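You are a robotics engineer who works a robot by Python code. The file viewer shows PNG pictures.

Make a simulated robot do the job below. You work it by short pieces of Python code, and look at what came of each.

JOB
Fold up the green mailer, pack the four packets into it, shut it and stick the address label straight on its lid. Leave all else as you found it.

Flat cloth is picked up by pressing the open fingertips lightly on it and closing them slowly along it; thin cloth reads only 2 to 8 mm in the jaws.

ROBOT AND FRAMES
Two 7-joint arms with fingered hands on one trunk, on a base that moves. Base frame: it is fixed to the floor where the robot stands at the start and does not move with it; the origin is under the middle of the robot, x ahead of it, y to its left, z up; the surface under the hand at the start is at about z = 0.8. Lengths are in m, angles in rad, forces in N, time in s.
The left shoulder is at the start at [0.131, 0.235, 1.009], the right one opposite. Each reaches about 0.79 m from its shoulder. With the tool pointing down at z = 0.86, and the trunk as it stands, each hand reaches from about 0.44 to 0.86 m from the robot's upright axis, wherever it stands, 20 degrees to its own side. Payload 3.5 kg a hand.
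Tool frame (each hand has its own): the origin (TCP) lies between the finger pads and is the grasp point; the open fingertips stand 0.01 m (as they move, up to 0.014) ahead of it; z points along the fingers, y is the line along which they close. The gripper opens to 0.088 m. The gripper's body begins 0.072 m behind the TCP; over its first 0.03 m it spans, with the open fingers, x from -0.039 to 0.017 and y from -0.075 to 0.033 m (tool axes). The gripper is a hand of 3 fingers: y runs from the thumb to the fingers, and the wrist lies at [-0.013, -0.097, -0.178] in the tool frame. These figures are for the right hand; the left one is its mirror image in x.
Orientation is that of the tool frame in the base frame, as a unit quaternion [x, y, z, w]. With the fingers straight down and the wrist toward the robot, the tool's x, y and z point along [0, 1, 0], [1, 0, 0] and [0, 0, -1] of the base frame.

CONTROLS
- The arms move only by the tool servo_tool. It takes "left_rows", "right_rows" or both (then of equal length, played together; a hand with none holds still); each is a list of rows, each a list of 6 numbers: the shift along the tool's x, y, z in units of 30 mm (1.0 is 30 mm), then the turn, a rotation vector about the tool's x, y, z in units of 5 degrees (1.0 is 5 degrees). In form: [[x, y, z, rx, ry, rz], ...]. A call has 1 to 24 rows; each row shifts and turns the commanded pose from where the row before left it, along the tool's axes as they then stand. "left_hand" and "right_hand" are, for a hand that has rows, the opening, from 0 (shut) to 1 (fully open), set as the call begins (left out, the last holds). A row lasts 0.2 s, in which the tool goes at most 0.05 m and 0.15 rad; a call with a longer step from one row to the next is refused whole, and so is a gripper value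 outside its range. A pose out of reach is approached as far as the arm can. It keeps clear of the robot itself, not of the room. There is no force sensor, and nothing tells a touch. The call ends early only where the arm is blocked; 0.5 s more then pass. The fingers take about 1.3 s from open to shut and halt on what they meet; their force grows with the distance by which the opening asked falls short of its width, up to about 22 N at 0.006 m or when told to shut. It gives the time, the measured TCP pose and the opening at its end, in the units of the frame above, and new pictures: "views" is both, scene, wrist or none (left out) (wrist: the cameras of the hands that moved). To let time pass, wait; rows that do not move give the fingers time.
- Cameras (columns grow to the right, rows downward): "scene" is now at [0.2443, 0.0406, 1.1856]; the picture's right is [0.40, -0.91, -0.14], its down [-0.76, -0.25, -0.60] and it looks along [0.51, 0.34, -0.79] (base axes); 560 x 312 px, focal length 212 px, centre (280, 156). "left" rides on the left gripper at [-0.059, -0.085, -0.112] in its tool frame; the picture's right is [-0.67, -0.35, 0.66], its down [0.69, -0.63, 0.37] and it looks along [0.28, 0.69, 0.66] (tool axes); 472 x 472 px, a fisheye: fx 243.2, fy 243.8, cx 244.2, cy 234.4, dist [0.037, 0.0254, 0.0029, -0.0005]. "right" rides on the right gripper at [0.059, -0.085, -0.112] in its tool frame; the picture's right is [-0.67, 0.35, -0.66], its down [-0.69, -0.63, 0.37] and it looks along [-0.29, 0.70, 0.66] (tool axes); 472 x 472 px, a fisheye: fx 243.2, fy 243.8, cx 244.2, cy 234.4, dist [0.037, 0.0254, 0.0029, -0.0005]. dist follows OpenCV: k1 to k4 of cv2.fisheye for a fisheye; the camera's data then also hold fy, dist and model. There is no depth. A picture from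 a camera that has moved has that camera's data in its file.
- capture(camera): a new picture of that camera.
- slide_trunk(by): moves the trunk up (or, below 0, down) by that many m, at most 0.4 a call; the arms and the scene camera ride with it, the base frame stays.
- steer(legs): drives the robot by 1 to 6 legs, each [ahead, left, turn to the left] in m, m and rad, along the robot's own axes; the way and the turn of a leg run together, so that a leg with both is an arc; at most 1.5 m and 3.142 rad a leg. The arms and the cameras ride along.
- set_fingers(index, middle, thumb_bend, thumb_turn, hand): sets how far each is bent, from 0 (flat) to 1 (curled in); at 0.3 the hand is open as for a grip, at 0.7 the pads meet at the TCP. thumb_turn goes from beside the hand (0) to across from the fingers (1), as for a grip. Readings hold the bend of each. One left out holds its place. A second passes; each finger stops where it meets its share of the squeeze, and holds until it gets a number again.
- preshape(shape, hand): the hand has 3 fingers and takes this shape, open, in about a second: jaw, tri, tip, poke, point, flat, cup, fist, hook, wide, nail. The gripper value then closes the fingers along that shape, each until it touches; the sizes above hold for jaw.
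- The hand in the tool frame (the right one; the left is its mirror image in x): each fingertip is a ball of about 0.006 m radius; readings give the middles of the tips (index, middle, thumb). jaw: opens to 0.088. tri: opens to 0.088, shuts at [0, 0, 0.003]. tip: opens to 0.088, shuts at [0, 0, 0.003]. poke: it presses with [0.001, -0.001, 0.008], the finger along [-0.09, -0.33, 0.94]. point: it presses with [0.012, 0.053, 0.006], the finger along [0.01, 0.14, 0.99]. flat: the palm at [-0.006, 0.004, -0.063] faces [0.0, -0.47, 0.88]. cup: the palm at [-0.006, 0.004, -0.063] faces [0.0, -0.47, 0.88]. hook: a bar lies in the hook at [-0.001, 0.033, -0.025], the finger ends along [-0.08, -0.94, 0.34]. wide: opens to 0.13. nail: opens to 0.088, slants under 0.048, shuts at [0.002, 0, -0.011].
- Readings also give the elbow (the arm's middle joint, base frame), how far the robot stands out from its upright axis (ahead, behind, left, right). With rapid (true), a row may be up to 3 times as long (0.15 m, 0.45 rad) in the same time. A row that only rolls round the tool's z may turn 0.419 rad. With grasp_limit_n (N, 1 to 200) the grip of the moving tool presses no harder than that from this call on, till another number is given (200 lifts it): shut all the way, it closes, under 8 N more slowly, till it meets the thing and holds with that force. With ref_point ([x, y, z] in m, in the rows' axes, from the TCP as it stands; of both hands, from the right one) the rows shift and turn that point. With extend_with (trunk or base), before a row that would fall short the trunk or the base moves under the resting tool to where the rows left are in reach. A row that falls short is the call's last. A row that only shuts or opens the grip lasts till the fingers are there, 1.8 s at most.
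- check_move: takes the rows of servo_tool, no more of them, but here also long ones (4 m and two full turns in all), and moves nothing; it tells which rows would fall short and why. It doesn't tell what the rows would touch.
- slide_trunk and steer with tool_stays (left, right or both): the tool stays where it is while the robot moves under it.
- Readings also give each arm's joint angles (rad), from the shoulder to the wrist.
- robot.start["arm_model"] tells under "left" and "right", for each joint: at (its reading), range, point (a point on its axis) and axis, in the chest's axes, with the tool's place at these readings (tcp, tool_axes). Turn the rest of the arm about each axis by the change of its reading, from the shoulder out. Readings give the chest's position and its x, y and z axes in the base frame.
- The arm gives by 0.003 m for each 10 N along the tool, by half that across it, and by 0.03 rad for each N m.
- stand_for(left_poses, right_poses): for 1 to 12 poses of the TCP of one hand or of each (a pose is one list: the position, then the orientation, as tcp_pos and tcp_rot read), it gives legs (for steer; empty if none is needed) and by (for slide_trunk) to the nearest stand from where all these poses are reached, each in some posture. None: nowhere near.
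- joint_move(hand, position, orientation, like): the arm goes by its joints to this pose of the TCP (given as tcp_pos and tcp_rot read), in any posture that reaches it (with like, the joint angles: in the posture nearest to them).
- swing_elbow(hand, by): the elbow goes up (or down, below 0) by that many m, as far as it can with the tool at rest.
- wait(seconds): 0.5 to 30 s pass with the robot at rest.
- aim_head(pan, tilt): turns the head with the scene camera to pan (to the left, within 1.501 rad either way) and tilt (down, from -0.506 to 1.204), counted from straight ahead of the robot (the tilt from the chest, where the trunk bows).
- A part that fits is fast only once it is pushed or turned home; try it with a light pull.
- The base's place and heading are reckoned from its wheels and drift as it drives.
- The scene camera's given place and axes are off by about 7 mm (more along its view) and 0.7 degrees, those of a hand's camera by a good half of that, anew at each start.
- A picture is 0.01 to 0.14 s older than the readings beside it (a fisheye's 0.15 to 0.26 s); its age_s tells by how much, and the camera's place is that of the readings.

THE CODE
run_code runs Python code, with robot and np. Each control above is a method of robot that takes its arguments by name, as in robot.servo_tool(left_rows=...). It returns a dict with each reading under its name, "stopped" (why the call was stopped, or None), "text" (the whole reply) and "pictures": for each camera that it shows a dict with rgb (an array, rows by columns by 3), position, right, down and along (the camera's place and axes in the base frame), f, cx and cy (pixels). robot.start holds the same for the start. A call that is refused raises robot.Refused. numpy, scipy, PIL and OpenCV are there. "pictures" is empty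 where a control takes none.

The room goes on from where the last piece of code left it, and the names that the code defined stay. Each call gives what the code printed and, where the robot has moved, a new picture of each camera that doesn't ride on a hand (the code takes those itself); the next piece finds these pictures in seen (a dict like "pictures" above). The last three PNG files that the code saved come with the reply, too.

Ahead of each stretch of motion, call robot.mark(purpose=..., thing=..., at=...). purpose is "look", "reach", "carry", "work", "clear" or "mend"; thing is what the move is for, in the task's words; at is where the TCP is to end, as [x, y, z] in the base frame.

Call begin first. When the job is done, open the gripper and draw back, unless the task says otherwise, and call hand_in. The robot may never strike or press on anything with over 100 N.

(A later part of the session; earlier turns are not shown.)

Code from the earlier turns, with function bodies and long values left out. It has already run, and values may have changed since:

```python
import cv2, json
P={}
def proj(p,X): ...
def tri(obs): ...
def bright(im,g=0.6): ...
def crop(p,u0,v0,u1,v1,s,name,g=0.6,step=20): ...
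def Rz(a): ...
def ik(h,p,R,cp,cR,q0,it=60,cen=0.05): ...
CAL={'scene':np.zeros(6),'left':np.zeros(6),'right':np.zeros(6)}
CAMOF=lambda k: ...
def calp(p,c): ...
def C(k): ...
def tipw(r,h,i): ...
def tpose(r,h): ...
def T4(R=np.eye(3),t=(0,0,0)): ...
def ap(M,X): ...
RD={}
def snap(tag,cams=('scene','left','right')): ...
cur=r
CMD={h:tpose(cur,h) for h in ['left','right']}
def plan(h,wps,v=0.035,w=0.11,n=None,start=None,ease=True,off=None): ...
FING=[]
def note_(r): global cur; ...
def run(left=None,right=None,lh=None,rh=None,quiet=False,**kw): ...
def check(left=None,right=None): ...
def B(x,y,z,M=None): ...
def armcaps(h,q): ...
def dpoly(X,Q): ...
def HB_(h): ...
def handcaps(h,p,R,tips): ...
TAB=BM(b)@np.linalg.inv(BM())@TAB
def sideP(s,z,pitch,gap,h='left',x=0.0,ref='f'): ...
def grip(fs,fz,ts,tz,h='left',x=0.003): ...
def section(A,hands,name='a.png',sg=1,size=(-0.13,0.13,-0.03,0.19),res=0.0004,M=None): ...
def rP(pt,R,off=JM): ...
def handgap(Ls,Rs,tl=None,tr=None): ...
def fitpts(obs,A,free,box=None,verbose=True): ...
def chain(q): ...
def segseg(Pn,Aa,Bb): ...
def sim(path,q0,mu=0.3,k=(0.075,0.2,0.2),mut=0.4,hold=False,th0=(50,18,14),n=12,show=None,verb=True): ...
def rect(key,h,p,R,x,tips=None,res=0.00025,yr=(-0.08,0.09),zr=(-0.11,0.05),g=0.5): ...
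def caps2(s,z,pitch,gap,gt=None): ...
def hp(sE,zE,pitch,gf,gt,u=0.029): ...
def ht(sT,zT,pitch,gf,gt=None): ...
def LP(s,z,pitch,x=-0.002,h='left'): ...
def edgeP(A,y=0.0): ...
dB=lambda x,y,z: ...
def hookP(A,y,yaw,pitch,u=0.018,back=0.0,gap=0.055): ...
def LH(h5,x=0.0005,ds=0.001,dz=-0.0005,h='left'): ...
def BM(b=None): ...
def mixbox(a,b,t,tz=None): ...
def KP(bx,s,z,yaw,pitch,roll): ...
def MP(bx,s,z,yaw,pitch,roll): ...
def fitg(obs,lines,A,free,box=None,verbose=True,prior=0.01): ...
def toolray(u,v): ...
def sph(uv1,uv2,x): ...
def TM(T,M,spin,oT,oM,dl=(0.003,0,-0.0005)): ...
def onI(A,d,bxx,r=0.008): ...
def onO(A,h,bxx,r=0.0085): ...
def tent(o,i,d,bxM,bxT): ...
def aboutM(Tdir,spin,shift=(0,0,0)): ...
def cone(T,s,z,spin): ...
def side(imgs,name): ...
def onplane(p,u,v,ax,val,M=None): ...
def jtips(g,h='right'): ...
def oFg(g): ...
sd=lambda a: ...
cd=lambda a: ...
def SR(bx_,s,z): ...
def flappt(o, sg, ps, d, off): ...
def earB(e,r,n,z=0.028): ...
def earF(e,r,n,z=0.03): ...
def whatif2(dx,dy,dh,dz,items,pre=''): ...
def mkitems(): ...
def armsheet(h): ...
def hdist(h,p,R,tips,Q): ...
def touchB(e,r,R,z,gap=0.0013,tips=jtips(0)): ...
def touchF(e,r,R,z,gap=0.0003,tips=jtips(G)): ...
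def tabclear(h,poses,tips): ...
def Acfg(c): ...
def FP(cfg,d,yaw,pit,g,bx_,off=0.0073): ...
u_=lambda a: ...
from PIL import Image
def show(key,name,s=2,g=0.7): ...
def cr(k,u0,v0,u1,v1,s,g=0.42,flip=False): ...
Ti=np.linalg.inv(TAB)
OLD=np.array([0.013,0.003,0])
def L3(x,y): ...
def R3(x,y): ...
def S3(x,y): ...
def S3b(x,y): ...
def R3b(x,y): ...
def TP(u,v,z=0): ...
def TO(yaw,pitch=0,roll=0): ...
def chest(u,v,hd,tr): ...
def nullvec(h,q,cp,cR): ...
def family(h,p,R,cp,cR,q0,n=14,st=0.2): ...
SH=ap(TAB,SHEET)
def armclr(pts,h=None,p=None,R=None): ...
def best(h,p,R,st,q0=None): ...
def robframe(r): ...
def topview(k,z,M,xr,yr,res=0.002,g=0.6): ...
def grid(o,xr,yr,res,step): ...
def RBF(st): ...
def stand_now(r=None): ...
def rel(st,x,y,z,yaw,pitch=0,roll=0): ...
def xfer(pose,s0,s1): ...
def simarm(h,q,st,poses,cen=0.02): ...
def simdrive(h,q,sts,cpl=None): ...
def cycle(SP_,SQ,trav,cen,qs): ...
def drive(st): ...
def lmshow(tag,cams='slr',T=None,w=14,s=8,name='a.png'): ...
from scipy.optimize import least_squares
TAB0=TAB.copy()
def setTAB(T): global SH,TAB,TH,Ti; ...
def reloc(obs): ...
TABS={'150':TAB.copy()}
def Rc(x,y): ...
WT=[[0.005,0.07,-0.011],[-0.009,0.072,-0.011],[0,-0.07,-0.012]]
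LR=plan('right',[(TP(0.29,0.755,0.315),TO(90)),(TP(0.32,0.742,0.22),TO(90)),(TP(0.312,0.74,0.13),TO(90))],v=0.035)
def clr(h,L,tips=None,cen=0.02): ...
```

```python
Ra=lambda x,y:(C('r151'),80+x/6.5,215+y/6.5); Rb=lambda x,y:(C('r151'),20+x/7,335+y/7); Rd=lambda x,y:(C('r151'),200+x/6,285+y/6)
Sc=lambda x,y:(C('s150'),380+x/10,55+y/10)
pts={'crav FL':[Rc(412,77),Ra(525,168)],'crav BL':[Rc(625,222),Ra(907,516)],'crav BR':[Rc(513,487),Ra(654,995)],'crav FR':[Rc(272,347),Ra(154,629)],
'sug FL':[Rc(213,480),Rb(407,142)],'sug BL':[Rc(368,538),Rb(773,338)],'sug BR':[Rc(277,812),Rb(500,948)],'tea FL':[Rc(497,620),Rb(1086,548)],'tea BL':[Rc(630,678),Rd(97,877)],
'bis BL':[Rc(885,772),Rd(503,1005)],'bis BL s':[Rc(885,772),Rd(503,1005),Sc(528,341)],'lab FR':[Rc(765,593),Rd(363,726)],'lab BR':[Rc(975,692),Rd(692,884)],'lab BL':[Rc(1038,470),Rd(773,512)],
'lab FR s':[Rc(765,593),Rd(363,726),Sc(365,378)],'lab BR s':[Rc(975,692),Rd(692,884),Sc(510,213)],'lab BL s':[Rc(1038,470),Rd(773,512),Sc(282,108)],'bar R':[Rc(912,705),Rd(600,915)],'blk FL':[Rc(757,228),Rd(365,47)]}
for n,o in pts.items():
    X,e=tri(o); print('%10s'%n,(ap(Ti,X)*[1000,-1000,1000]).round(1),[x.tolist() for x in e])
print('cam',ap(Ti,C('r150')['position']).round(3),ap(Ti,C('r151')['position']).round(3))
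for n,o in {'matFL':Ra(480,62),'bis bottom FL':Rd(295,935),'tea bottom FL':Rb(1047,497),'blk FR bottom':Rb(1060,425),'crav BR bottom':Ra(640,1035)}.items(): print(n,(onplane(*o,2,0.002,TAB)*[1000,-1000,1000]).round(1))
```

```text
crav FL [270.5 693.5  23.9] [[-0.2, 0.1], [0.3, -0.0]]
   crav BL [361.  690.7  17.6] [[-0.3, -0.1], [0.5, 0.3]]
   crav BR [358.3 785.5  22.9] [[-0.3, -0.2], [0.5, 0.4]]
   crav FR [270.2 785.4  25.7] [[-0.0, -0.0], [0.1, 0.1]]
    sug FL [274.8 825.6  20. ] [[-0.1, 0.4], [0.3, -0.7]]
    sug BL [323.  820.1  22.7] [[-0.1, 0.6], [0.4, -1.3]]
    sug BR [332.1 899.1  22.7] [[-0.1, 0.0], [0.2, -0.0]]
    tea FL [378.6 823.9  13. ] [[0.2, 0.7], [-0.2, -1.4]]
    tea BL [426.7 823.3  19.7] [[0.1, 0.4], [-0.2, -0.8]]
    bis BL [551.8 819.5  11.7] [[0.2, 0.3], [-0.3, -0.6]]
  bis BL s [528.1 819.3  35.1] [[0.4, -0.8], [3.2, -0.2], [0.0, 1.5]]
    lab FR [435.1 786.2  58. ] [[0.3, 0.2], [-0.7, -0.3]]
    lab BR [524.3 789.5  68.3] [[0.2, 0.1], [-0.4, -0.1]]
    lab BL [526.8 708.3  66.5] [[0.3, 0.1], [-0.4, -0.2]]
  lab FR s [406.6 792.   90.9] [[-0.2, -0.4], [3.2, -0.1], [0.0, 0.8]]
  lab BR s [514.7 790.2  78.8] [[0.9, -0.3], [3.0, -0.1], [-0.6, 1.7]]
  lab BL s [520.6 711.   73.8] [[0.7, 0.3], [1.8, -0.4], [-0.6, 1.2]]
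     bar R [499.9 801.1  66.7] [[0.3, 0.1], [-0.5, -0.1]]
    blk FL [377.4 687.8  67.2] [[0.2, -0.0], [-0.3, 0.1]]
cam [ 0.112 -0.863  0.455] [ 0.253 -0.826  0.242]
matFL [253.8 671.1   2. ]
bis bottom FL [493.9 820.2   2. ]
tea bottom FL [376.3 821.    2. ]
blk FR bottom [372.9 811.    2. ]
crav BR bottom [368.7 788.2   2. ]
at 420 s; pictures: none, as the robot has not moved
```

```python
for x in FING:
    if x[1]=='wide' and x[2][0]<0.45: pass
print(sorted(set((round(x[3][0][1]-x[3][2][1]-0.012,3),x[3][0][2],x[3][2][2]) for x in FING if x[1]=='wide' and x[2][0]<0.5))[-8:])
gc=TP(0.314,0.739,0)
LR=plan('right',[(gc+[0,0,0.05],TO(90.5))],v=0.02)
clr('right',LR)
run(right=LR+[LR[-1]],rh=0.87)
snap('152'); TABS['152']=TAB.copy()
print([(ap(Ti,tipw(cur,'right',i))*[1000,-1000,1000]).round(1) for i in range(3)])
show('r152','a.png',2)
```

```text
[(0.089, 0.0022, 0.0006), (0.093, 0.0002, -0.0001), (0.098, 0.0018, -0.0035), (0.118, -0.0115, -0.0067), (0.126, -0.0113, -0.011), (0.128, -0.0115, -0.013), (0.129, -0.0117, -0.0134), (0.13, -0.0114, -0.0135)]
right 6 margin 0.92 err 0.0000 {'sheet': (0.057, 'fore', 3), 'wall': (0.219, 'fore', 5), 'shelf': (0.293, 'fore', 0), 'block': (0.036, 'f1', 5)} elbow [0.17 1.08 0.26] [ 0.95  0.89 -0.79  1.23  1.84 -1.12 -0.31]
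right tcp(box) [ 412.9 -465.3   47.6] err mm [ 0.3  1.8 -0.4] deg [-0.1  0.2  0. ] w 0.112 bend [0.22, 0.22, 0.0, 1.0] 
   tips(box) [[383.2, -411.9, 52.6], [395.4, -405.3, 51.6], [439.0, -521.6, 52.9]]
[array([309.8, 676.6,  54.6]), array([323.5, 675.6,  53.6]), array([315.8, 799.5,  54.9])]
at 421 s; pictures: scene, a.png
```

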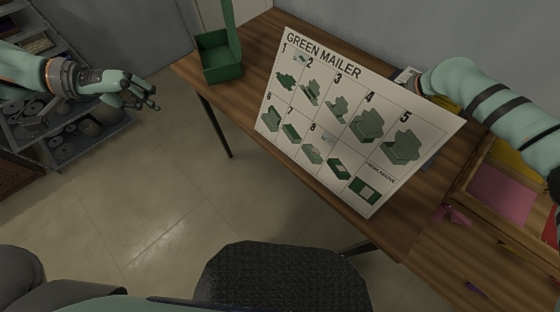

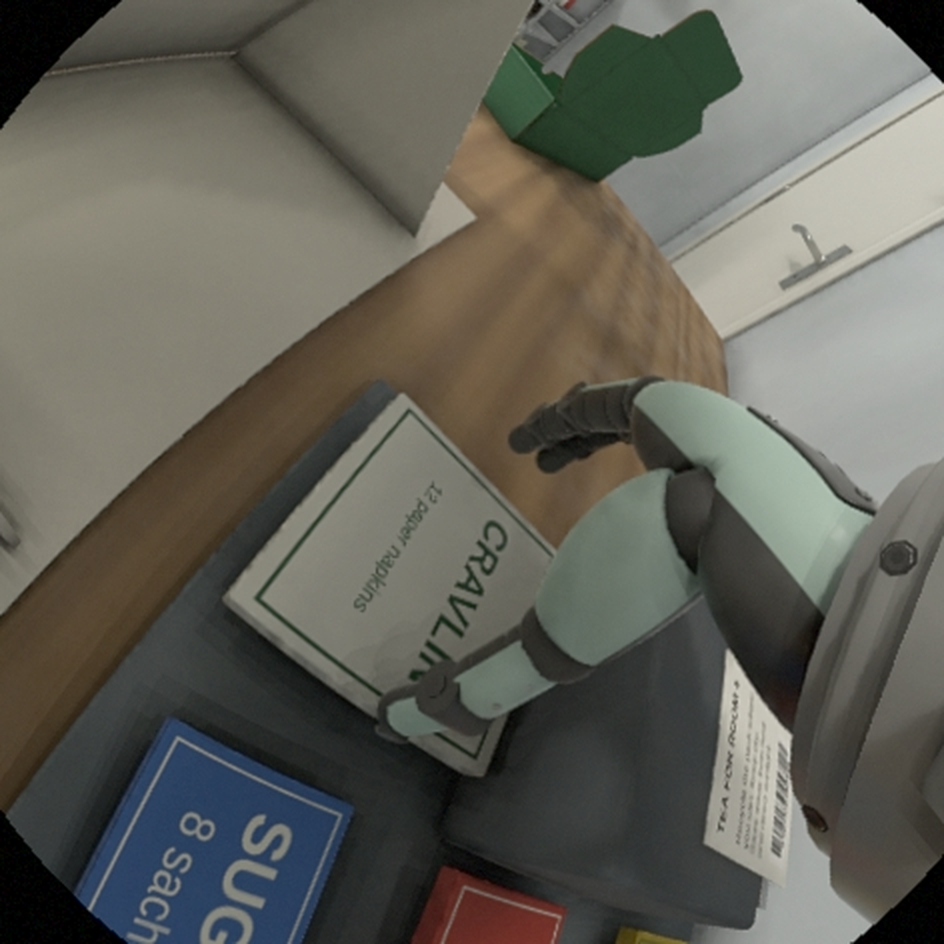

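```python
def rect(k,z,ur,vr,res=0.0004,T=None,g=0.7):
    T=TABS.get(k[1:],TAB) if T is None else T
    return topview(k,z,T,ur,(-vr[1],-vr[0]),res,g)
def gray(o): return cv2.GaussianBlur(o.astype(np.float32).mean(2),(0,0),1.0)
def sweep(k1,k2,ur,vr,zs,blur=(0,0)):
    out=[]
    for z in zs:
        a=gray(rect(k1,z,(ur[0]-0.012,ur[1]+0.012),(vr[0]-0.012,vr[1]+0.012))); t=gray(rect(k2,z,ur,vr))
        if blur[1]: t=cv2.GaussianBlur(t,(0,0),blur[1])
        a=a-cv2.GaussianBlur(a,(0,0),12); t=t-cv2.GaussianBlur(t,(0,0),12)
        m=cv2.matchTemplate(a,t,cv2.TM_CCOEFF_NORMED); i,j=np.unravel_index(m.argmax(),m.shape); out.append((round(z*1000,1),round(float(m.max()),3),round(-(i-30)*0.4,1),round((j-30)*0.4,1)))
    bst=max(out,key=lambda x:x[1]); print(k1,k2,'best z,ncc,du,dv',bst,[o[1] for o in out])
zs=np.arange(0.010,0.036,0.002)
sweep('r151','r152',(0.262,0.33),(0.686,0.775),zs); sweep('r150','r152',(0.268,0.33),(0.686,0.775),zs,(0,2.5)); sweep('r150','r151',(0.268,0.365),(0.686,0.79),zs,(0,2))
sweep('r151','r152',(0.272,0.332),(0.815,0.865),zs); sweep('r150','r151',(0.272,0.335),(0.815,0.895),zs,(0,2))
ur=(0.24,0.44); vr=(0.66,0.92)
Image.fromarray(np.hstack([grid(rect(k,0.021,ur,vr,0.0005),ur,(-vr[1],-vr[0]),0.0005,0.02) for k in ['r150','r151','r152']])).save('a.png')
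```

```text
r151 r152 best z,ncc,du,dv (np.float64(34.0), 0.845, np.float64(-2.4), np.float64(3.2)) [0.817, 0.806, 0.79, 0.787, 0.774, 0.736, 0.716, 0.697, 0.697, 0.709, 0.763, 0.801, 0.845]
r150 r152 best z,ncc,du,dv (np.float64(32.0), 0.879, np.float64(-5.2), np.float64(1.2)) [0.501, 0.512, 0.516, 0.528, 0.555, 0.559, 0.588, 0.559, 0.67, 0.742, 0.84, 0.879, 0.854]
r150 r151 best z,ncc,du,dv (np.float64(26.0), 0.835, np.float64(0.0), np.float64(-1.6)) [0.68, 0.649, 0.697, 0.73, 0.745, 0.754, 0.778, 0.814, 0.835, 0.834, 0.814, 0.77, 0.715]
r151 r152 best z,ncc,du,dv (np.float64(34.0), 0.829, np.float64(-2.8), np.float64(0.8)) [0.514, 0.534, 0.551, 0.565, 0.584, 0.611, 0.635, 0.655, 0.695, 0.737, 0.763, 0.803, 0.829]
r150 r151 best z,ncc,du,dv (np.float64(22.0), 0.938, np.float64(0.4), np.float64(-0.4)) [0.857, 0.881, 0.903, 0.919, 0.929, 0.934, 0.938, 0.936, 0.928, 0.914, 0.898, 0.878, 0.852]
at 421 s; pictures: a.png
```

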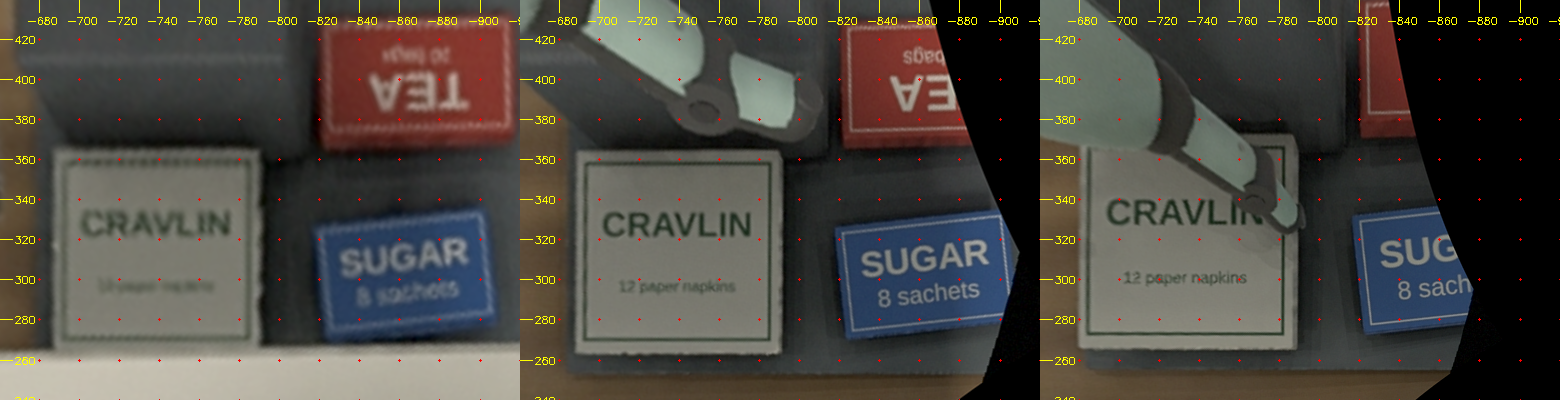

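```python
print(P['r152'].keys(), P['r152'].get('age_s'))
note_(robot.wait(seconds=0.5)); snap('153'); TABS['153']=TAB.copy()
print(P['r152']['position'],P['r153']['position'])
zs=np.arange(0.016,0.044,0.002)
sweep('r151','r153',(0.262,0.33),(0.686,0.775),zs); sweep('r150','r153',(0.268,0.33),(0.686,0.775),zs,(0,2.5)); sweep('r151','r153',(0.272,0.332),(0.815,0.865),zs); sweep('r150','r153',(0.272,0.332),(0.815,0.865),zs,(0,2.5))
ur=(0.16,0.44); vr=(0.62,0.92)
Image.fromarray(np.hstack([grid(rect(k,0.002,ur,vr,0.0006),ur,(-vr[1],-vr[0]),0.0006,0.02) for k in ['r151','r152','r153']])).save('a.png')
```

```text
dict_keys(['position', 'right', 'down', 'along', 'f', 'cx', 'cy', 'fy', 'dist', 'model', 'age_s', 'rgb']) 0.227
[ 0.5845 -0.2176  0.9614] [ 0.5846 -0.2176  0.9615]
r151 r153 best z,ncc,du,dv (np.float64(38.0), 0.93, np.float64(-2.4), np.float64(1.6)) [0.784, 0.769, 0.734, 0.711, 0.695, 0.698, 0.715, 0.765, 0.804, 0.852, 0.895, 0.93, 0.93, 0.92]
r150 r153 best z,ncc,du,dv (np.float64(32.0), 0.881, np.float64(-5.2), np.float64(1.2)) [0.528, 0.56, 0.566, 0.597, 0.561, 0.689, 0.753, 0.855, 0.881, 0.844, 0.782, 0.697, 0.604, 0.511]
r151 r153 best z,ncc,du,dv (np.float64(38.0), 0.864, np.float64(-2.4), np.float64(0.8)) [0.573, 0.592, 0.618, 0.646, 0.668, 0.705, 0.75, 0.78, 0.811, 0.84, 0.853, 0.864, 0.86, 0.847]
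r150 r153 best z,ncc,du,dv (np.float64(32.0), 0.835, np.float64(-4.8), np.float64(1.6)) [0.651, 0.685, 0.717, 0.75, 0.774, 0.797, 0.82, 0.834, 0.835, 0.814, 0.778, 0.729, 0.68, 0.623]
at 422 s; pictures: scene, a.png
```

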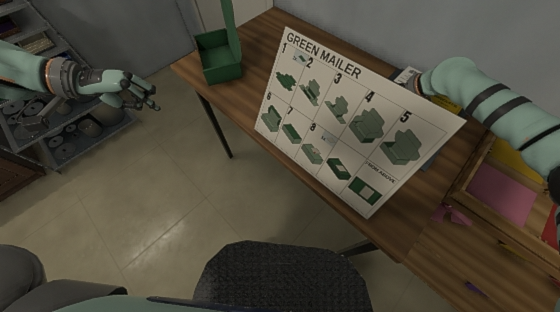

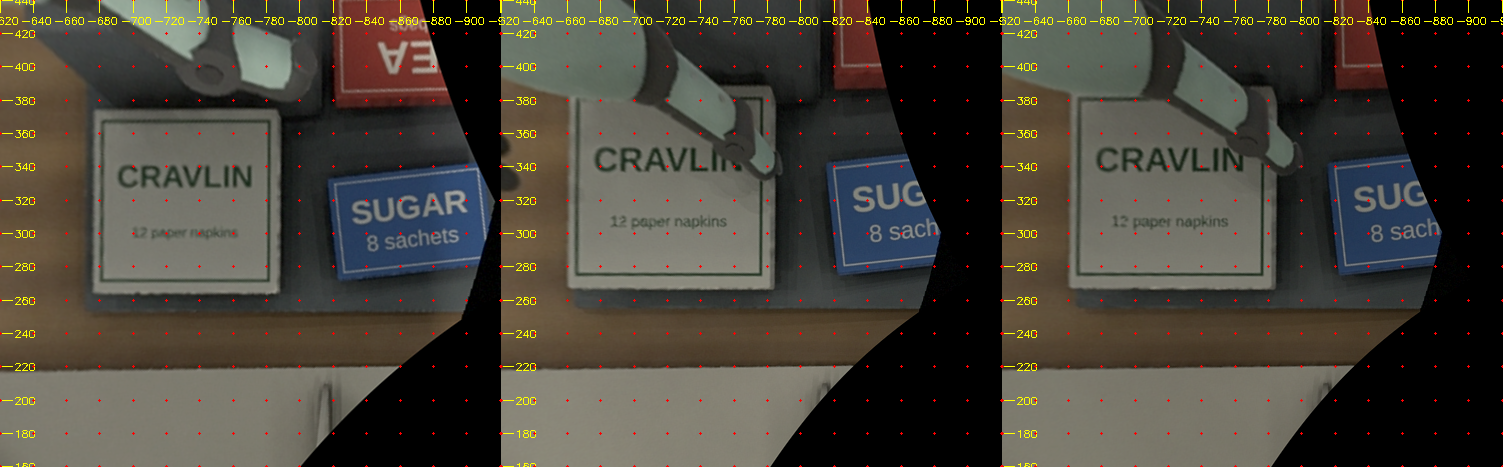

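```python
crop(P['r153'],100,175,290,400,5,'a.png',g=0.65,step=10); crop(P['r153'],25,345,295,472,5.5,'b.png',g=0.55,step=10)
side([crop(P['r151'],165,110,225,170,8,None,step=10),crop(P['r153'],195,78,255,138,8,None,step=10),crop(P['r3'],95,265,135,305,12,None,step=10)],'c.png')
```

```text
at 422 s; pictures: a.png, b.png, c.png
```

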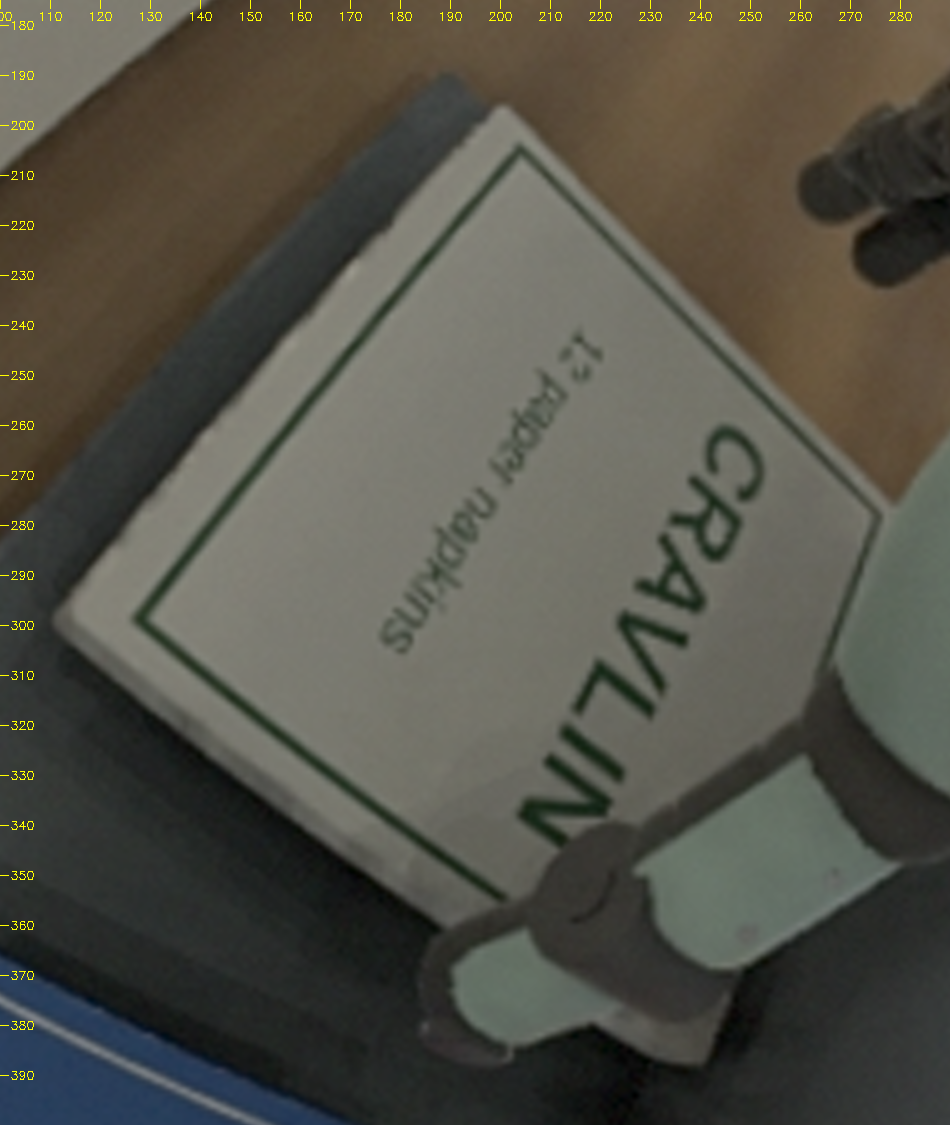

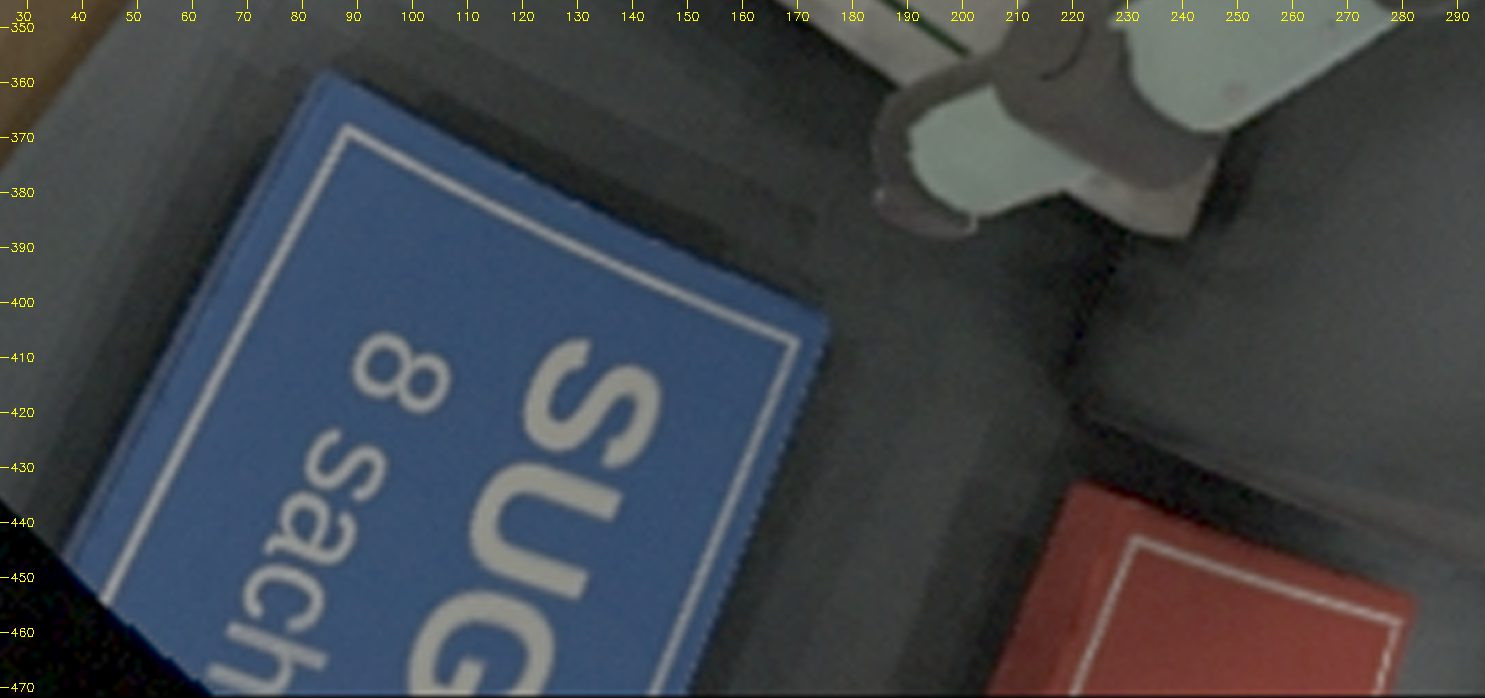

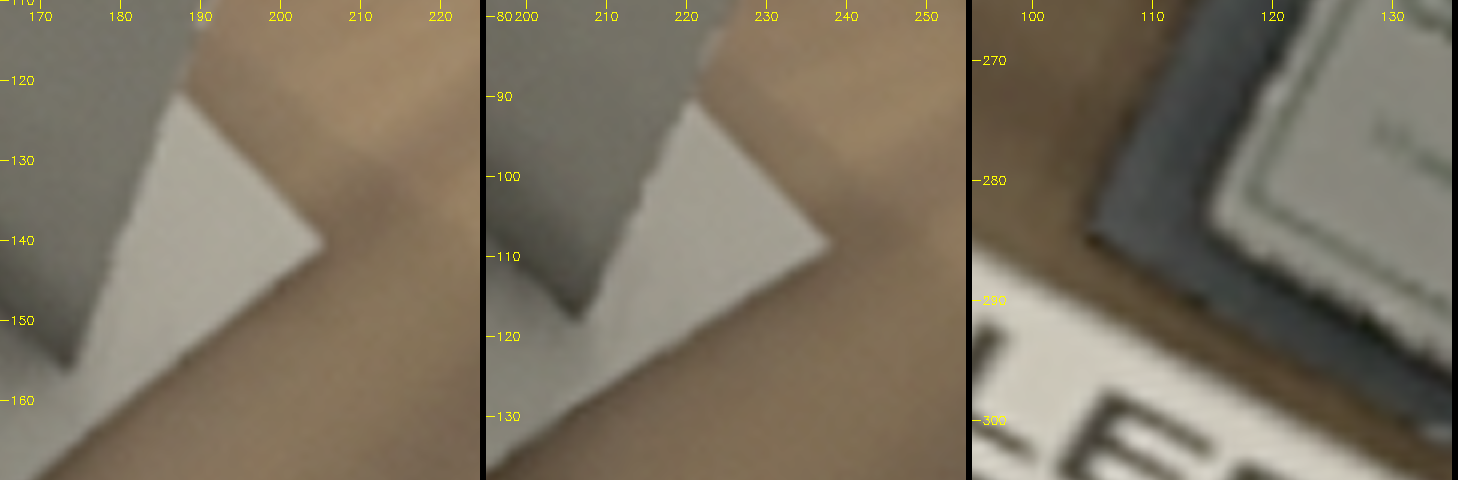

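```python
def px(k,u0,v0,s): return lambda x,y:(k,u0+x/s,v0+y/s)
a3=px('r153',100,175,5); b3=px('r153',25,345,5.5); a1=px('r151',80,215,6.5); b1=px('r151',20,335,7); c1=px('r151',200,285,6); c0=px('r150',120,295,6.5); r3_=px('r3',100,190,8); l3_=px('l3',340,70,9); s3_=px('s3',265,105,12); s0_=px('s150',380,55,10)
OBS={'cFL':[c0(412,77),a1(525,168),a3(521,148),r3_(143,738),l3_(925,822)],'cBL':[c0(625,222),a1(907,516),a3(880,515),r3_(263,500),l3_(637,725)],'cBR':[c0(513,487),a1(654,995),r3_(505,635),l3_(762,497)],'cFR':[c0(272,347),a1(154,629),a3(136,620),r3_(398,875),l3_(1055,577)],
'sFL':[c0(213,480),b1(407,142),b3(347,127),r3_(520,915)],'sBL':[c0(368,538),b1(773,338),b3(798,343),r3_(553,785)],'sBR':[c0(277,812),b1(500,948),r3_(748,862)],
'tFL':[c0(497,620),b1(1086,548),b3(1135,538)],'tBL':[c0(630,678),c1(97,877),b3(1400,622)],'bBL':[c0(885,772),c1(503,1005),s0_(528,341)],'bBR':[c0(795,1060),s0_(833,500),r3_(958,432),l3_(450,128)],
'lFR':[c0(765,593),c1(363,726),s0_(365,378),r3_(657,462),l3_(568,313),s3_(550,280),('r153',352.3,421.5)],'lBR':[c0(975,692),c1(692,884),s0_(510,213),r3_(752,238),l3_(290,268),s3_(460,98),('r153',391,443)],
'lBL':[c0(1038,470),c1(773,512),s0_(282,108),r3_(572,115),l3_(180,443),s3_(242,133)],'lFL':[c0(847,355),s0_(133,253),r3_(453,322),l3_(452,502),s3_(320,326)],
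'matFL':[a1(480,62),a3(448,68),r3_(35,752)],'plate':[('r151',205.75,140.4),('r153',238,108.4),('l3',419.5,252.5)],'tabBL':[('r151',340.5,179),('r153',362.5,169),('s150',272.5,5.5),('s3',112.5,147.5),('l3',233,292)],
'shTR':[('s150',467.3,120.5),('l150',281.3,123),('r150',117,430),('s3',388.6,128.6)],'shTL':[('s150',285.6,25.7),('r150',266,144.5),('s3',225.5,162),('l3',430.5,203.5)],'shBL':[('s150',253.5,128.5),('l150',317,334),('s3',250,262.5)],'tabFL':[('s150',169.7,65),('r150',216,104)]}
ZK={'tabBL':0.0,'tabFL':0.0}
def BA(OBS,ZK,grp,lag,T=None,calfree=True,show=True):
    """grp: key-> group name (planar offset), lag: key->sigma of 3D offset"""
    T=TAB if T is None else T; Tin=np.linalg.inv(T)
    names=list(OBS); gs=sorted(set(grp.values())); ls=list(lag); cams=['scene','left','right']
    def cam(k,x):
        i=len(names)*3; c=cams.index(CAMOF(k)); p=calp(P[k],CAL[cams[c]]+x[i+6*c:i+6*c+6]); i+=18
        M=np.linalg.inv(TABS[k[1:]]) if k[1:] in TABS else np.linalg.inv(TAB0)@T4(np.eye(3),OLD)
        if k in grp: j=i+3*gs.index(grp[k]); M=T4(Rz(x[j+2]),(x[j],x[j+1],0))@M
        i+=3*len(gs); q=dict(p); q['position']=ap(M,p['position'])
        for n in ('right','down','along'): q[n]=M[:3,:3]@p[n]
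        if k in lag: j=i+3*ls.index(k); q['position']=q['position']+x[j:j+3]
        return q
    x=np.zeros(len(names)*3+18+3*len(gs)+3*len(ls)); keys=sorted(set(k for o in OBS.values() for k,_,_ in o))
    cs={k:cam(k,x) for k in keys}
    for i,n in enumerate(names): x[3*i:3*i+3]=tri([(cs[k],u,v) for k,u,v in OBS[n]])[0]
    sig=np.r_[np.tile([.003]*3+[.006]*3,1),np.tile([.002]*3+[.004]*3,2),np.tile([.02,.02,1.5],len(gs)),np.concatenate([lag[k] for k in ls]) if ls else []]
    if not calfree: sig[:18]*=0.02
    def f(x):
        cs={k:cam(k,x) for k in keys}
        r=[(proj(cs[k],x[3*i:3*i+3])-[u,v])/0.4 for i,n in enumerate(names) for k,u,v in OBS[n]]
        return np.concatenate(r+[x[len(names)*3:]/sig,[(x[3*names.index(n)+2]-z)/0.001 for n,z in ZK.items()]])
    s=least_squares(f,x,loss='soft_l1',x_scale='jac'); x=s.x; cov=np.linalg.inv(s.jac.T@s.jac); sd_=np.sqrt(np.diag(cov)); r=s.fun; j=0; out={}
    for i,n in enumerate(names):
        m=len(OBS[n]); out[n]=x[3*i:3*i+3]
        if show: print('%6s'%n,(out[n]*[1000,-1000,1000]).round(1),'sz %.1f'%(sd_[3*i+2]*1000),(np.linalg.norm(r[j:j+2*m].reshape(-1,2),axis=1)*0.4).round(1))
        j+=2*m
    i=len(names)*3; print('cal',(x[i:i+18].reshape(3,6)*1000).round(1).tolist()); print('grp',gs,x[i+18:i+18+3*len(gs)].round(4),'lag',ls,x[i+18+3*len(gs):].round(4))
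    return out,x[i:i+18].reshape(3,6)
PT,dcal=BA(OBS,ZK,{'r3':'old','l3':'old','s3':'old'},{'r151':[.002,.002,.01],'r150':[.003,.003,.001]})
```

```text
cFL [271.1 692.4  28.8] sz 1.9 [0.3 0.2 0.1 0.9 0.6]
   cBL [357.9 691.6  28.2] sz 1.9 [0.2 0.2 0.2 0.7 0.1]
   cBR [359.2 782.4  27.3] sz 2.5 [0.4 0.6 0.8 0.9]
   cFR [271.5 782.5  28. ] sz 2.1 [0.6 0.2 0.2 0.1 0.3]
   sFL [276.1 823.2  28.2] sz 4.4 [0.7 0.1 0.1 1.2]
   sBL [324.  817.9  28.6] sz 2.7 [1.  0.1 0.1 0.2]
   sBR [333.6 895.4  27.1] sz 3.5 [0.1 0.2 0.7]
   tFL [374.  821.6  28.9] sz 2.6 [1.2 0.3 0.1]
   tBL [423.8 820.5  29.7] sz 2.5 [0.7 0.3 0.1]
   bBL [539.  816.   28.3] sz 4.9 [0.1 0.1 0.5]
   bBR [541.3 917.3  27.4] sz 3.1 [0.4 0.2 0.4 0.1]
   lFR [415.2 787.7  84.3] sz 1.9 [0.2 0.5 0.2 0.3 0.5 0.2 0.2]
   lBR [515.6 786.7  80. ] sz 1.9 [0.4 0.1 0.4 0.3 0.9 0.9 1.1]
   lBL [514.3 710.1  80.2] sz 2.0 [0.3 0.2 0.2 0.4 0.2 0.4]
   lFL [417.1 710.2  81.9] sz 2.2 [0.2 0.3 0.5 0.4 0.5]
 matFL [254.8 668.8   5.5] sz 2.0 [0.1 0.1 0. ]
 plate [214.4 476.8   0.8] sz 2.0 [0.2 0.1 1.1]
 tabBL [585.7   5.8   1.5] sz 2.0 [ 0.1  1.1  1.6  1.  16.6]
  shTR [180.3 896.  266.8] sz 1.9 [0.5 0.8 0.1 0.3]
  shTL [171.3 478.4 265.4] sz 1.9 [0.3 0.2 0.7 0.1]
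  shBL [ 21.8 480.4   4.1] sz 3.0 [0.3 0.2 0.4]
 tabFL [-0.3  6.6 -0.1] sz 1.0 [0.1 0.1]
cal [[-2.9, -4.1, 2.4, -6.7, 2.8, -0.3], [0.8, -0.3, -0.1, -4.6, -1.6, 0.5], [-2.4, -0.8, 3.1, 1.3, 3.3, -8.1]]
grp ['old'] [-0.0041  0.0024  0.5491] lag ['r151', 'r150'] [0.0014 0.0008 0.0061 0.002  0.0001 0.001 ]
at 422 s; pictures: none, as the robot has not moved
```

```python
CAL0={k:v.copy() for k,v in CAL.items()}
for i,c in enumerate(['scene','left','right']): CAL[c]=CAL0[c]+dcal[i]
def tt(h='right'): print('tcp',(ap(Ti,cur[h+'_tcp_pos'])*[1000,-1000,1000]).round(1),'tips',[(ap(Ti,tipw(cur,h,i))*[1000,-1000,1000]).round(1).tolist() for i in range(3)],'w',cur[h+'_gripper_width'],'err',(Ti[:3,:3]@(np.array(cur[h+'_tcp_pos'])-CMD[h][0])*[1000,-1000,1000]).round(1),'elbow',(ap(Ti,cur[h+'_elbow'])*[1,-1,1]).round(2),'sheet',armsheet(h))
tt()
gp=TP(0.3125,0.7395,0.012)
LR=plan('right',[(gp,TO(90.3))],v=0.012)
run(right=LR,quiet=True); tt()
run(right=[LR[-1]],rh=0.0,grasp_limit_n=12,quiet=True); tt(); print(cur['t'])
snap('154'); TABS['154']=TAB.copy(); show('r154','a.png',2)
```

```text
tcp [315.1 737.5  49.7] tips [[309.2, 675.7, 55.2], [322.9, 674.7, 54.3], [315.4, 800.2, 55.7]] w 0.1127 err [ 1.1 -1.5 -0.3] elbow [0.18 1.08 0.27] sheet (0.059, 'fore')
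tcp [313.5 737.6  11.8] tips [[307.7, 675.8, 17.3], [321.4, 674.8, 16.4], [314.5, 800.3, 17.0]] w 0.1127 err [ 1.  -1.9 -0.2] elbow [0.17 1.07 0.25] sheet (0.064, 'fore')
tcp [313.4 737.9  13.1] tips [[308.3, 677.2, 18.1], [321.3, 680.9, 14.2], [314.3, 800.6, 18.2]] w 0.11 err [ 0.9 -1.6  1.1] elbow [0.17 1.07 0.25] sheet (0.063, 'fore')
423.8
at 424 s; pictures: scene, a.png
```

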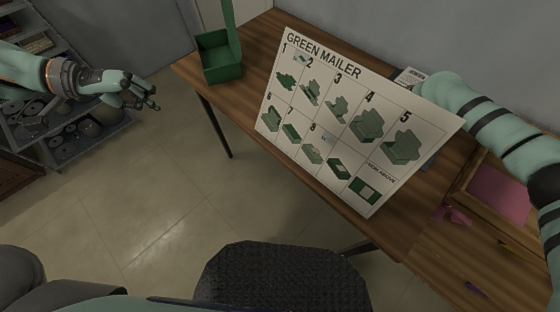

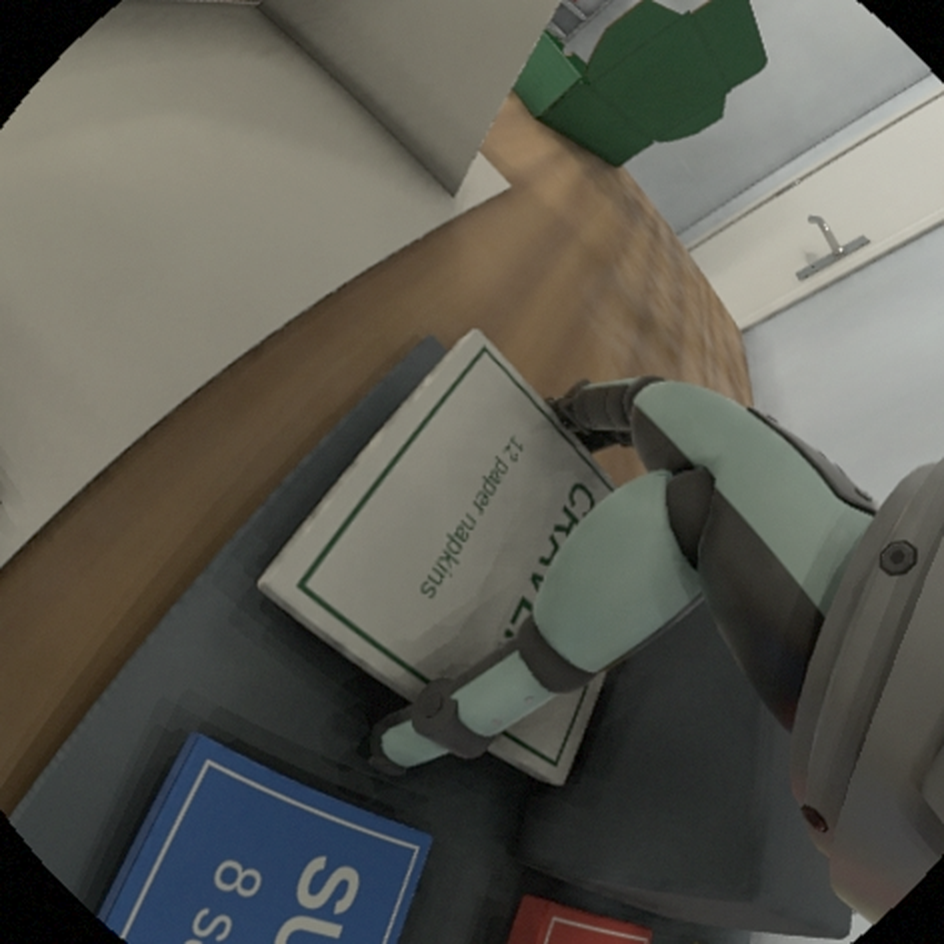

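```python
robot.mark(purpose='carry',thing='CRAVLIN packet',at=B(0.008,0.03,0.012).tolist())
LR=plan('right',[(gp+[0,0,0.02]-TAB[:3,0]*0.002,TO(90.3))],v=0.006)
run(right=LR+[LR[-1]],quiet=True); tt(); print(cur['right_bend'])
snap('155'); TABS['155']=TAB.copy(); side([crop(P[k],100,140,340,420,3,None) for k in ['r154','r155']],'a.png')
```

```text
tcp [309.9 737.9  32.7] tips [[304.0, 694.5, 28.8], [319.0, 702.2, 29.9], [310.4, 777.8, 30.6]] w 0.071 err [-0.6 -1.6  0.7] elbow [0.17 1.08 0.26] sheet (0.058, 'fore')
[0.36, 0.44, 0.36, 0.98]
at 426 s; pictures: scene, a.png
```

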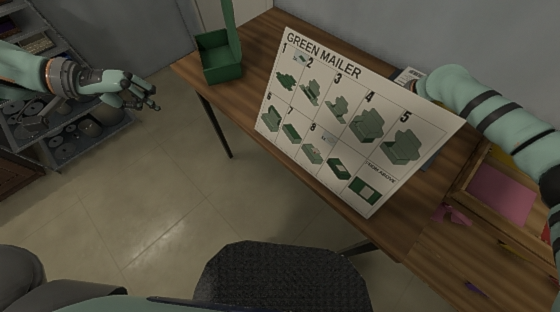

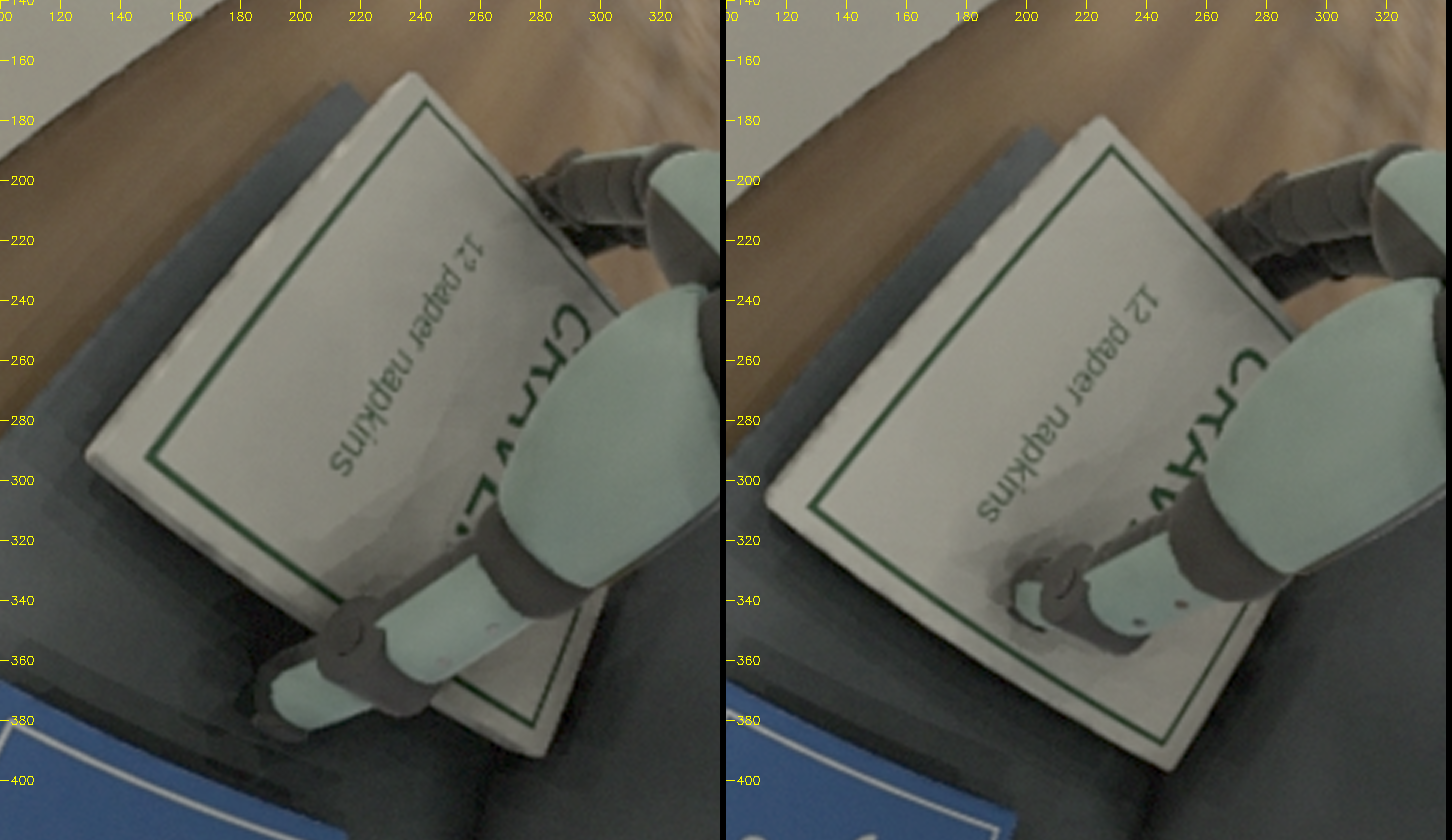

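```python
S=sorted(set((x[1],round(x[3][0][1]-x[3][2][1]-0.012,3),tuple(x[2]),tuple(x[3][0][1:]),tuple(x[3][1][1:]),tuple(x[3][2][1:])) for x in FING if x[1] in('wide','jaw') and x[2][0]<0.4))
last=None
for s_ in S:
    if (s_[0],s_[1])!=last: print(s_)
    last=(s_[0],s_[1])
c=[]
for k,r in RD.items():
    for h in ['left','right']:
        if k[0]==h[0]: continue
        if r[h+'_gripper_width']>0.06 and r[h+'_shape'] in('jaw','wide'):
            p,R=tpose(r,h); cam=C(k); d=R.T@(cam['position']-p); uv=proj(cam,p+R@[0,0,-0.03]); H,W=cam['rgb'].shape[:2]
            if abs(d[0])/np.linalg.norm(d)>0.6 and 20<uv[0]<W-20 and 20<uv[1]<H-20 and (p-cam['position'])@cam['along']>0: c.append((k,h,r[h+'_shape'],r[h+'_gripper_width'],round(np.linalg.norm(d),2),round(d[0]/np.linalg.norm(d),2)))
print(c)
```

```text
('jaw', 0.049, (0.32, 0.71, 0.64, 1.0), (0.0472, 0.0038), (0.0027, 0.0028), (-0.0139, 0.0034))
('jaw', 0.062, (0.32, 0.53, 0.49, 1.0), (0.0472, 0.0038), (0.0243, 0.0032), (-0.0272, 0.0027))
('jaw', 0.066, (0.39, 0.4, 0.39, 0.99), (0.0398, 0.0036), (0.0384, 0.0032), (-0.0382, 0.0022))
('jaw', 0.072, (0.31, 0.29, 0.36, 0.98), (0.0489, 0.0016), (0.0504, 0.0029), (-0.0356, 0.0043))
('jaw', 0.074, (0.37, 0.37, 0.36, 0.98), (0.0415, 0.0035), (0.0417, 0.0033), (-0.0449, 0.0014))
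('jaw', 0.075, (0.36, 0.37, 0.37, 0.98), (0.0423, 0.0041), (0.0435, 0.0032), (-0.0448, 0.0022))
('jaw', 0.076, (0.36, 0.36, 0.35, 0.98), (0.0443, 0.0033), (0.0422, 0.0042), (-0.0441, 0.0033))
('jaw', 0.077, (0.36, 0.36, 0.36, 0.98), (0.0443, 0.0033), (0.0428, 0.0026), (-0.0446, 0.0029))
('jaw', 0.08, (0.32, 0.33, 0.34, 0.97), (0.0462, 0.0029), (0.0472, 0.0041), (-0.0455, 0.0028))
('jaw', 0.081, (0.29, 0.28, 0.18, 0.87), (0.0512, 0.0021), (0.0525, 0.0029), (-0.0421, 0.0034))
('jaw', 0.085, (0.32, 0.3, 0.33, 0.97), (0.0472, 0.0038), (0.0492, 0.0027), (-0.0496, 0.0003))
('jaw', 0.087, (0.3, 0.3, 0.23, 0.97), (0.049, 0.0014), (0.0487, 0.0038), (-0.0499, 0.0013))
('wide', 0.047, (0.37, 0.36, 0.61, 1.0), (0.0428, 0.0021), (0.0436, 0.0015), (-0.0159, 0.0019))
('wide', 0.052, (0.39, 0.37, 0.49, 1.0), (0.041, 0.0022), (0.0428, 0.0034), (-0.023, 0.0029))
('wide', 0.071, (0.36, 0.44, 0.36, 0.98), (0.0435, 0.0039), (0.0356, 0.0028), (-0.0399, 0.0021))
('wide', 0.075, (0.37, 0.3, 0.38, 0.98), (0.0407, 0.0035), (0.0492, 0.0042), (-0.0468, 0.0014))
('wide', 0.076, (0.38, 0.3, 0.38, 0.97), (0.0403, 0.0039), (0.0492, 0.0042), (-0.0474, 0.0006))
('wide', 0.079, (0.35, 0.3, 0.38, 0.97), (0.0437, 0.0035), (0.0492, 0.0042), (-0.0468, -0.0001))
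('wide', 0.084, (0.38, 0.3, 0.19, 0.97), (0.0419, 0.0038), (0.0492, 0.0042), (-0.0543, -0.0019))
('wide', 0.086, (0.36, 0.3, 0.14, 0.97), (0.0434, 0.0047), (0.0492, 0.0042), (-0.0548, -0.0027))
('wide', 0.088, (0.3, 0.3, 0.23, 0.97), (0.0496, 0.0018), (0.0492, 0.0042), (-0.0503, 0.0007))
('wide', 0.089, (0.29, 0.29, 0.3, 0.97), (0.0502, 0.0012), (0.0509, 0.0029), (-0.0504, 0.0005))
('wide', 0.093, (0.3, 0.29, 0.2, 0.98), (0.0513, 0.0002), (0.0521, 0.0022), (-0.0534, -0.0001))
('wide', 0.098, (0.29, 0.32, 0.06, 0.97), (0.0508, 0.0018), (0.047, 0.0042), (-0.0595, -0.0035))
('wide', 0.111, (0.22, 0.22, 0.0, 1.0), (0.0609, -0.005), (0.0618, -0.004), (-0.062, -0.0053))
('wide', 0.113, (0.21, 0.22, 0.0, 1.0), (0.0618, -0.0055), (0.0627, -0.0046), (-0.0627, -0.006))
('wide', 0.118, (0.13, 0.15, 0.03, 0.76), (0.0695, -0.0115), (0.0714, -0.0094), (-0.0607, -0.0067))
('wide', 0.126, (0.14, 0.18, 0.0, 1.0), (0.0689, -0.0113), (0.0668, -0.0083), (-0.0694, -0.011))
('wide', 0.128, (0.13, 0.15, 0.0, 1.0), (0.0695, -0.0115), (0.0704, -0.0107), (-0.0705, -0.013))
('wide', 0.129, (0.12, 0.15, 0.0, 1.0), (0.0705, -0.0117), (0.0709, -0.0115), (-0.0708, -0.0134))
('wide', 0.13, (0.13, 0.15, 0.0, 1.0), (0.0712, -0.0114), (0.0709, -0.0119), (-0.0707, -0.0135))
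[('r5', 'left', 'jaw', 0.0672, np.float64(0.47), np.float64(-0.9)), ('r6', 'left', 'jaw', 0.0693, np.float64(0.41), np.float64(-0.98)), ('r8', 'left', 'jaw', 0.0661, np.float64(0.41), np.float64(-0.97)), ('r9', 'left', 'jaw', 0.0676, np.float64(0.38), np.float64(-0.97)), ('r10', 'left', 'jaw', 0.0647, np.float64(0.3), np.float64(-0.95)), ('r11', 'left', 'jaw', 0.0668, np.float64(0.28), np.float64(-0.93)), ('r12', 'left', 'jaw', 0.0668, np.float64(0.34), np.float64(-0.95)), ('r13', 'left', 'jaw', 0.0652, np.float64(0.28), np.float64(-0.95)), ('r14', 'left', 'jaw', 0.0652, np.float64(0.35), np.float64(-0.96)), ('r15', 'left', 'jaw', 0.0678, np.float64(0.26), np.float64(-0.95)), ('l23', 'right', 'jaw', 0.0714, np.float64(0.42), np.float64(0.68)), ('l38', 'right', 'jaw', 0.0848, np.float64(0.28), np.float64(0.94)), ('l43', 'right', 'jaw', 0.0638, np.float64(0.38), np.float64(0.7)), ('l44', 'right', 'jaw', 0.0637, np.float64(0.3), np.float64(0.92)), ('s151', 'right', 'wide', 0.1293, np.float64(0.67), np.float64(0.76)), ('l151', 'right', 'wide', 0.1293, np.float64(0.72), np.float64(0.86)), ('s152', 'right', 'wide', 0.112, np.float64(0.73), np.float64(0.71)), ('l152', 'right', 'wide', 0.112, np.float64(0.74), np.float64(0.84)), ('s153', 'right', 'wide', 0.1127, np.float64(0.73), np.float64(0.71)), ('l153', 'right', 'wide', 0.1127, np.float64(0.74), np.float64(0.84)), ('s154', 'right', 'wide', 0.11, np.float64(0.76), np.float64(0.68)), ('l154', 'right', 'wide', 0.11, np.float64(0.75), np.float64(0.82)), ('s155', 'right', 'wide', 0.071, np.float64(0.74), np.float64(0.69)), ('l155', 'right', 'wide', 0.071, np.float64(0.74), np.float64(0.83))]
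at 426 s; pictures: none, as the robot has not moved
```

```python
def handview(k,h,x=0.0,r=None,res=0.00033,yr=(-0.09,0.09),zr=(-0.11,0.02)):
    r=r or RD.get(k) or robot.start; p,R=tpose(r,h); cam=C(k)
    ys=np.arange(*yr,res); zs=np.arange(*zr,res); Y,Z=np.meshgrid(ys,zs); X=np.stack([np.full_like(Y,x),Y,Z],-1).reshape(-1,3)@R.T+p
    uv=proj(cam,X).reshape(*Y.shape,2).astype(np.float32); o=cv2.remap(bright(cam['rgb'],0.6),uv[...,0],uv[...,1],cv2.INTER_CUBIC)
    for y in np.arange(-0.08,0.081,0.02):
        for z in np.arange(-0.1,0.011,0.02): cv2.circle(o,(int((y-yr[0])/res),int((z-zr[0])/res)),1,(255,0,0),-1)
    for t in r[h+'_fingertips']: cv2.circle(o,(int((t[1]-yr[0])/res),int((t[2]-zr[0])/res)),int(0.006/res),(255,255,0),1)
    cv2.putText(o,k+' '+str(r[h+'_bend']),(5,15),0,0.45,(255,255,0),1); return o
ims=[handview('s0','left'),handview('s3','left'),handview('l38','right'),handview('r0','right'),handview('r153','right'),handview('r151','right'),handview('r13','left'),handview('r155','right'),handview('r154','right')]
Image.fromarray(np.vstack([np.hstack(ims[i:i+3]) for i in (0,3,6)])).save('a.png')
```

```text
at 426 s; pictures: a.png
```

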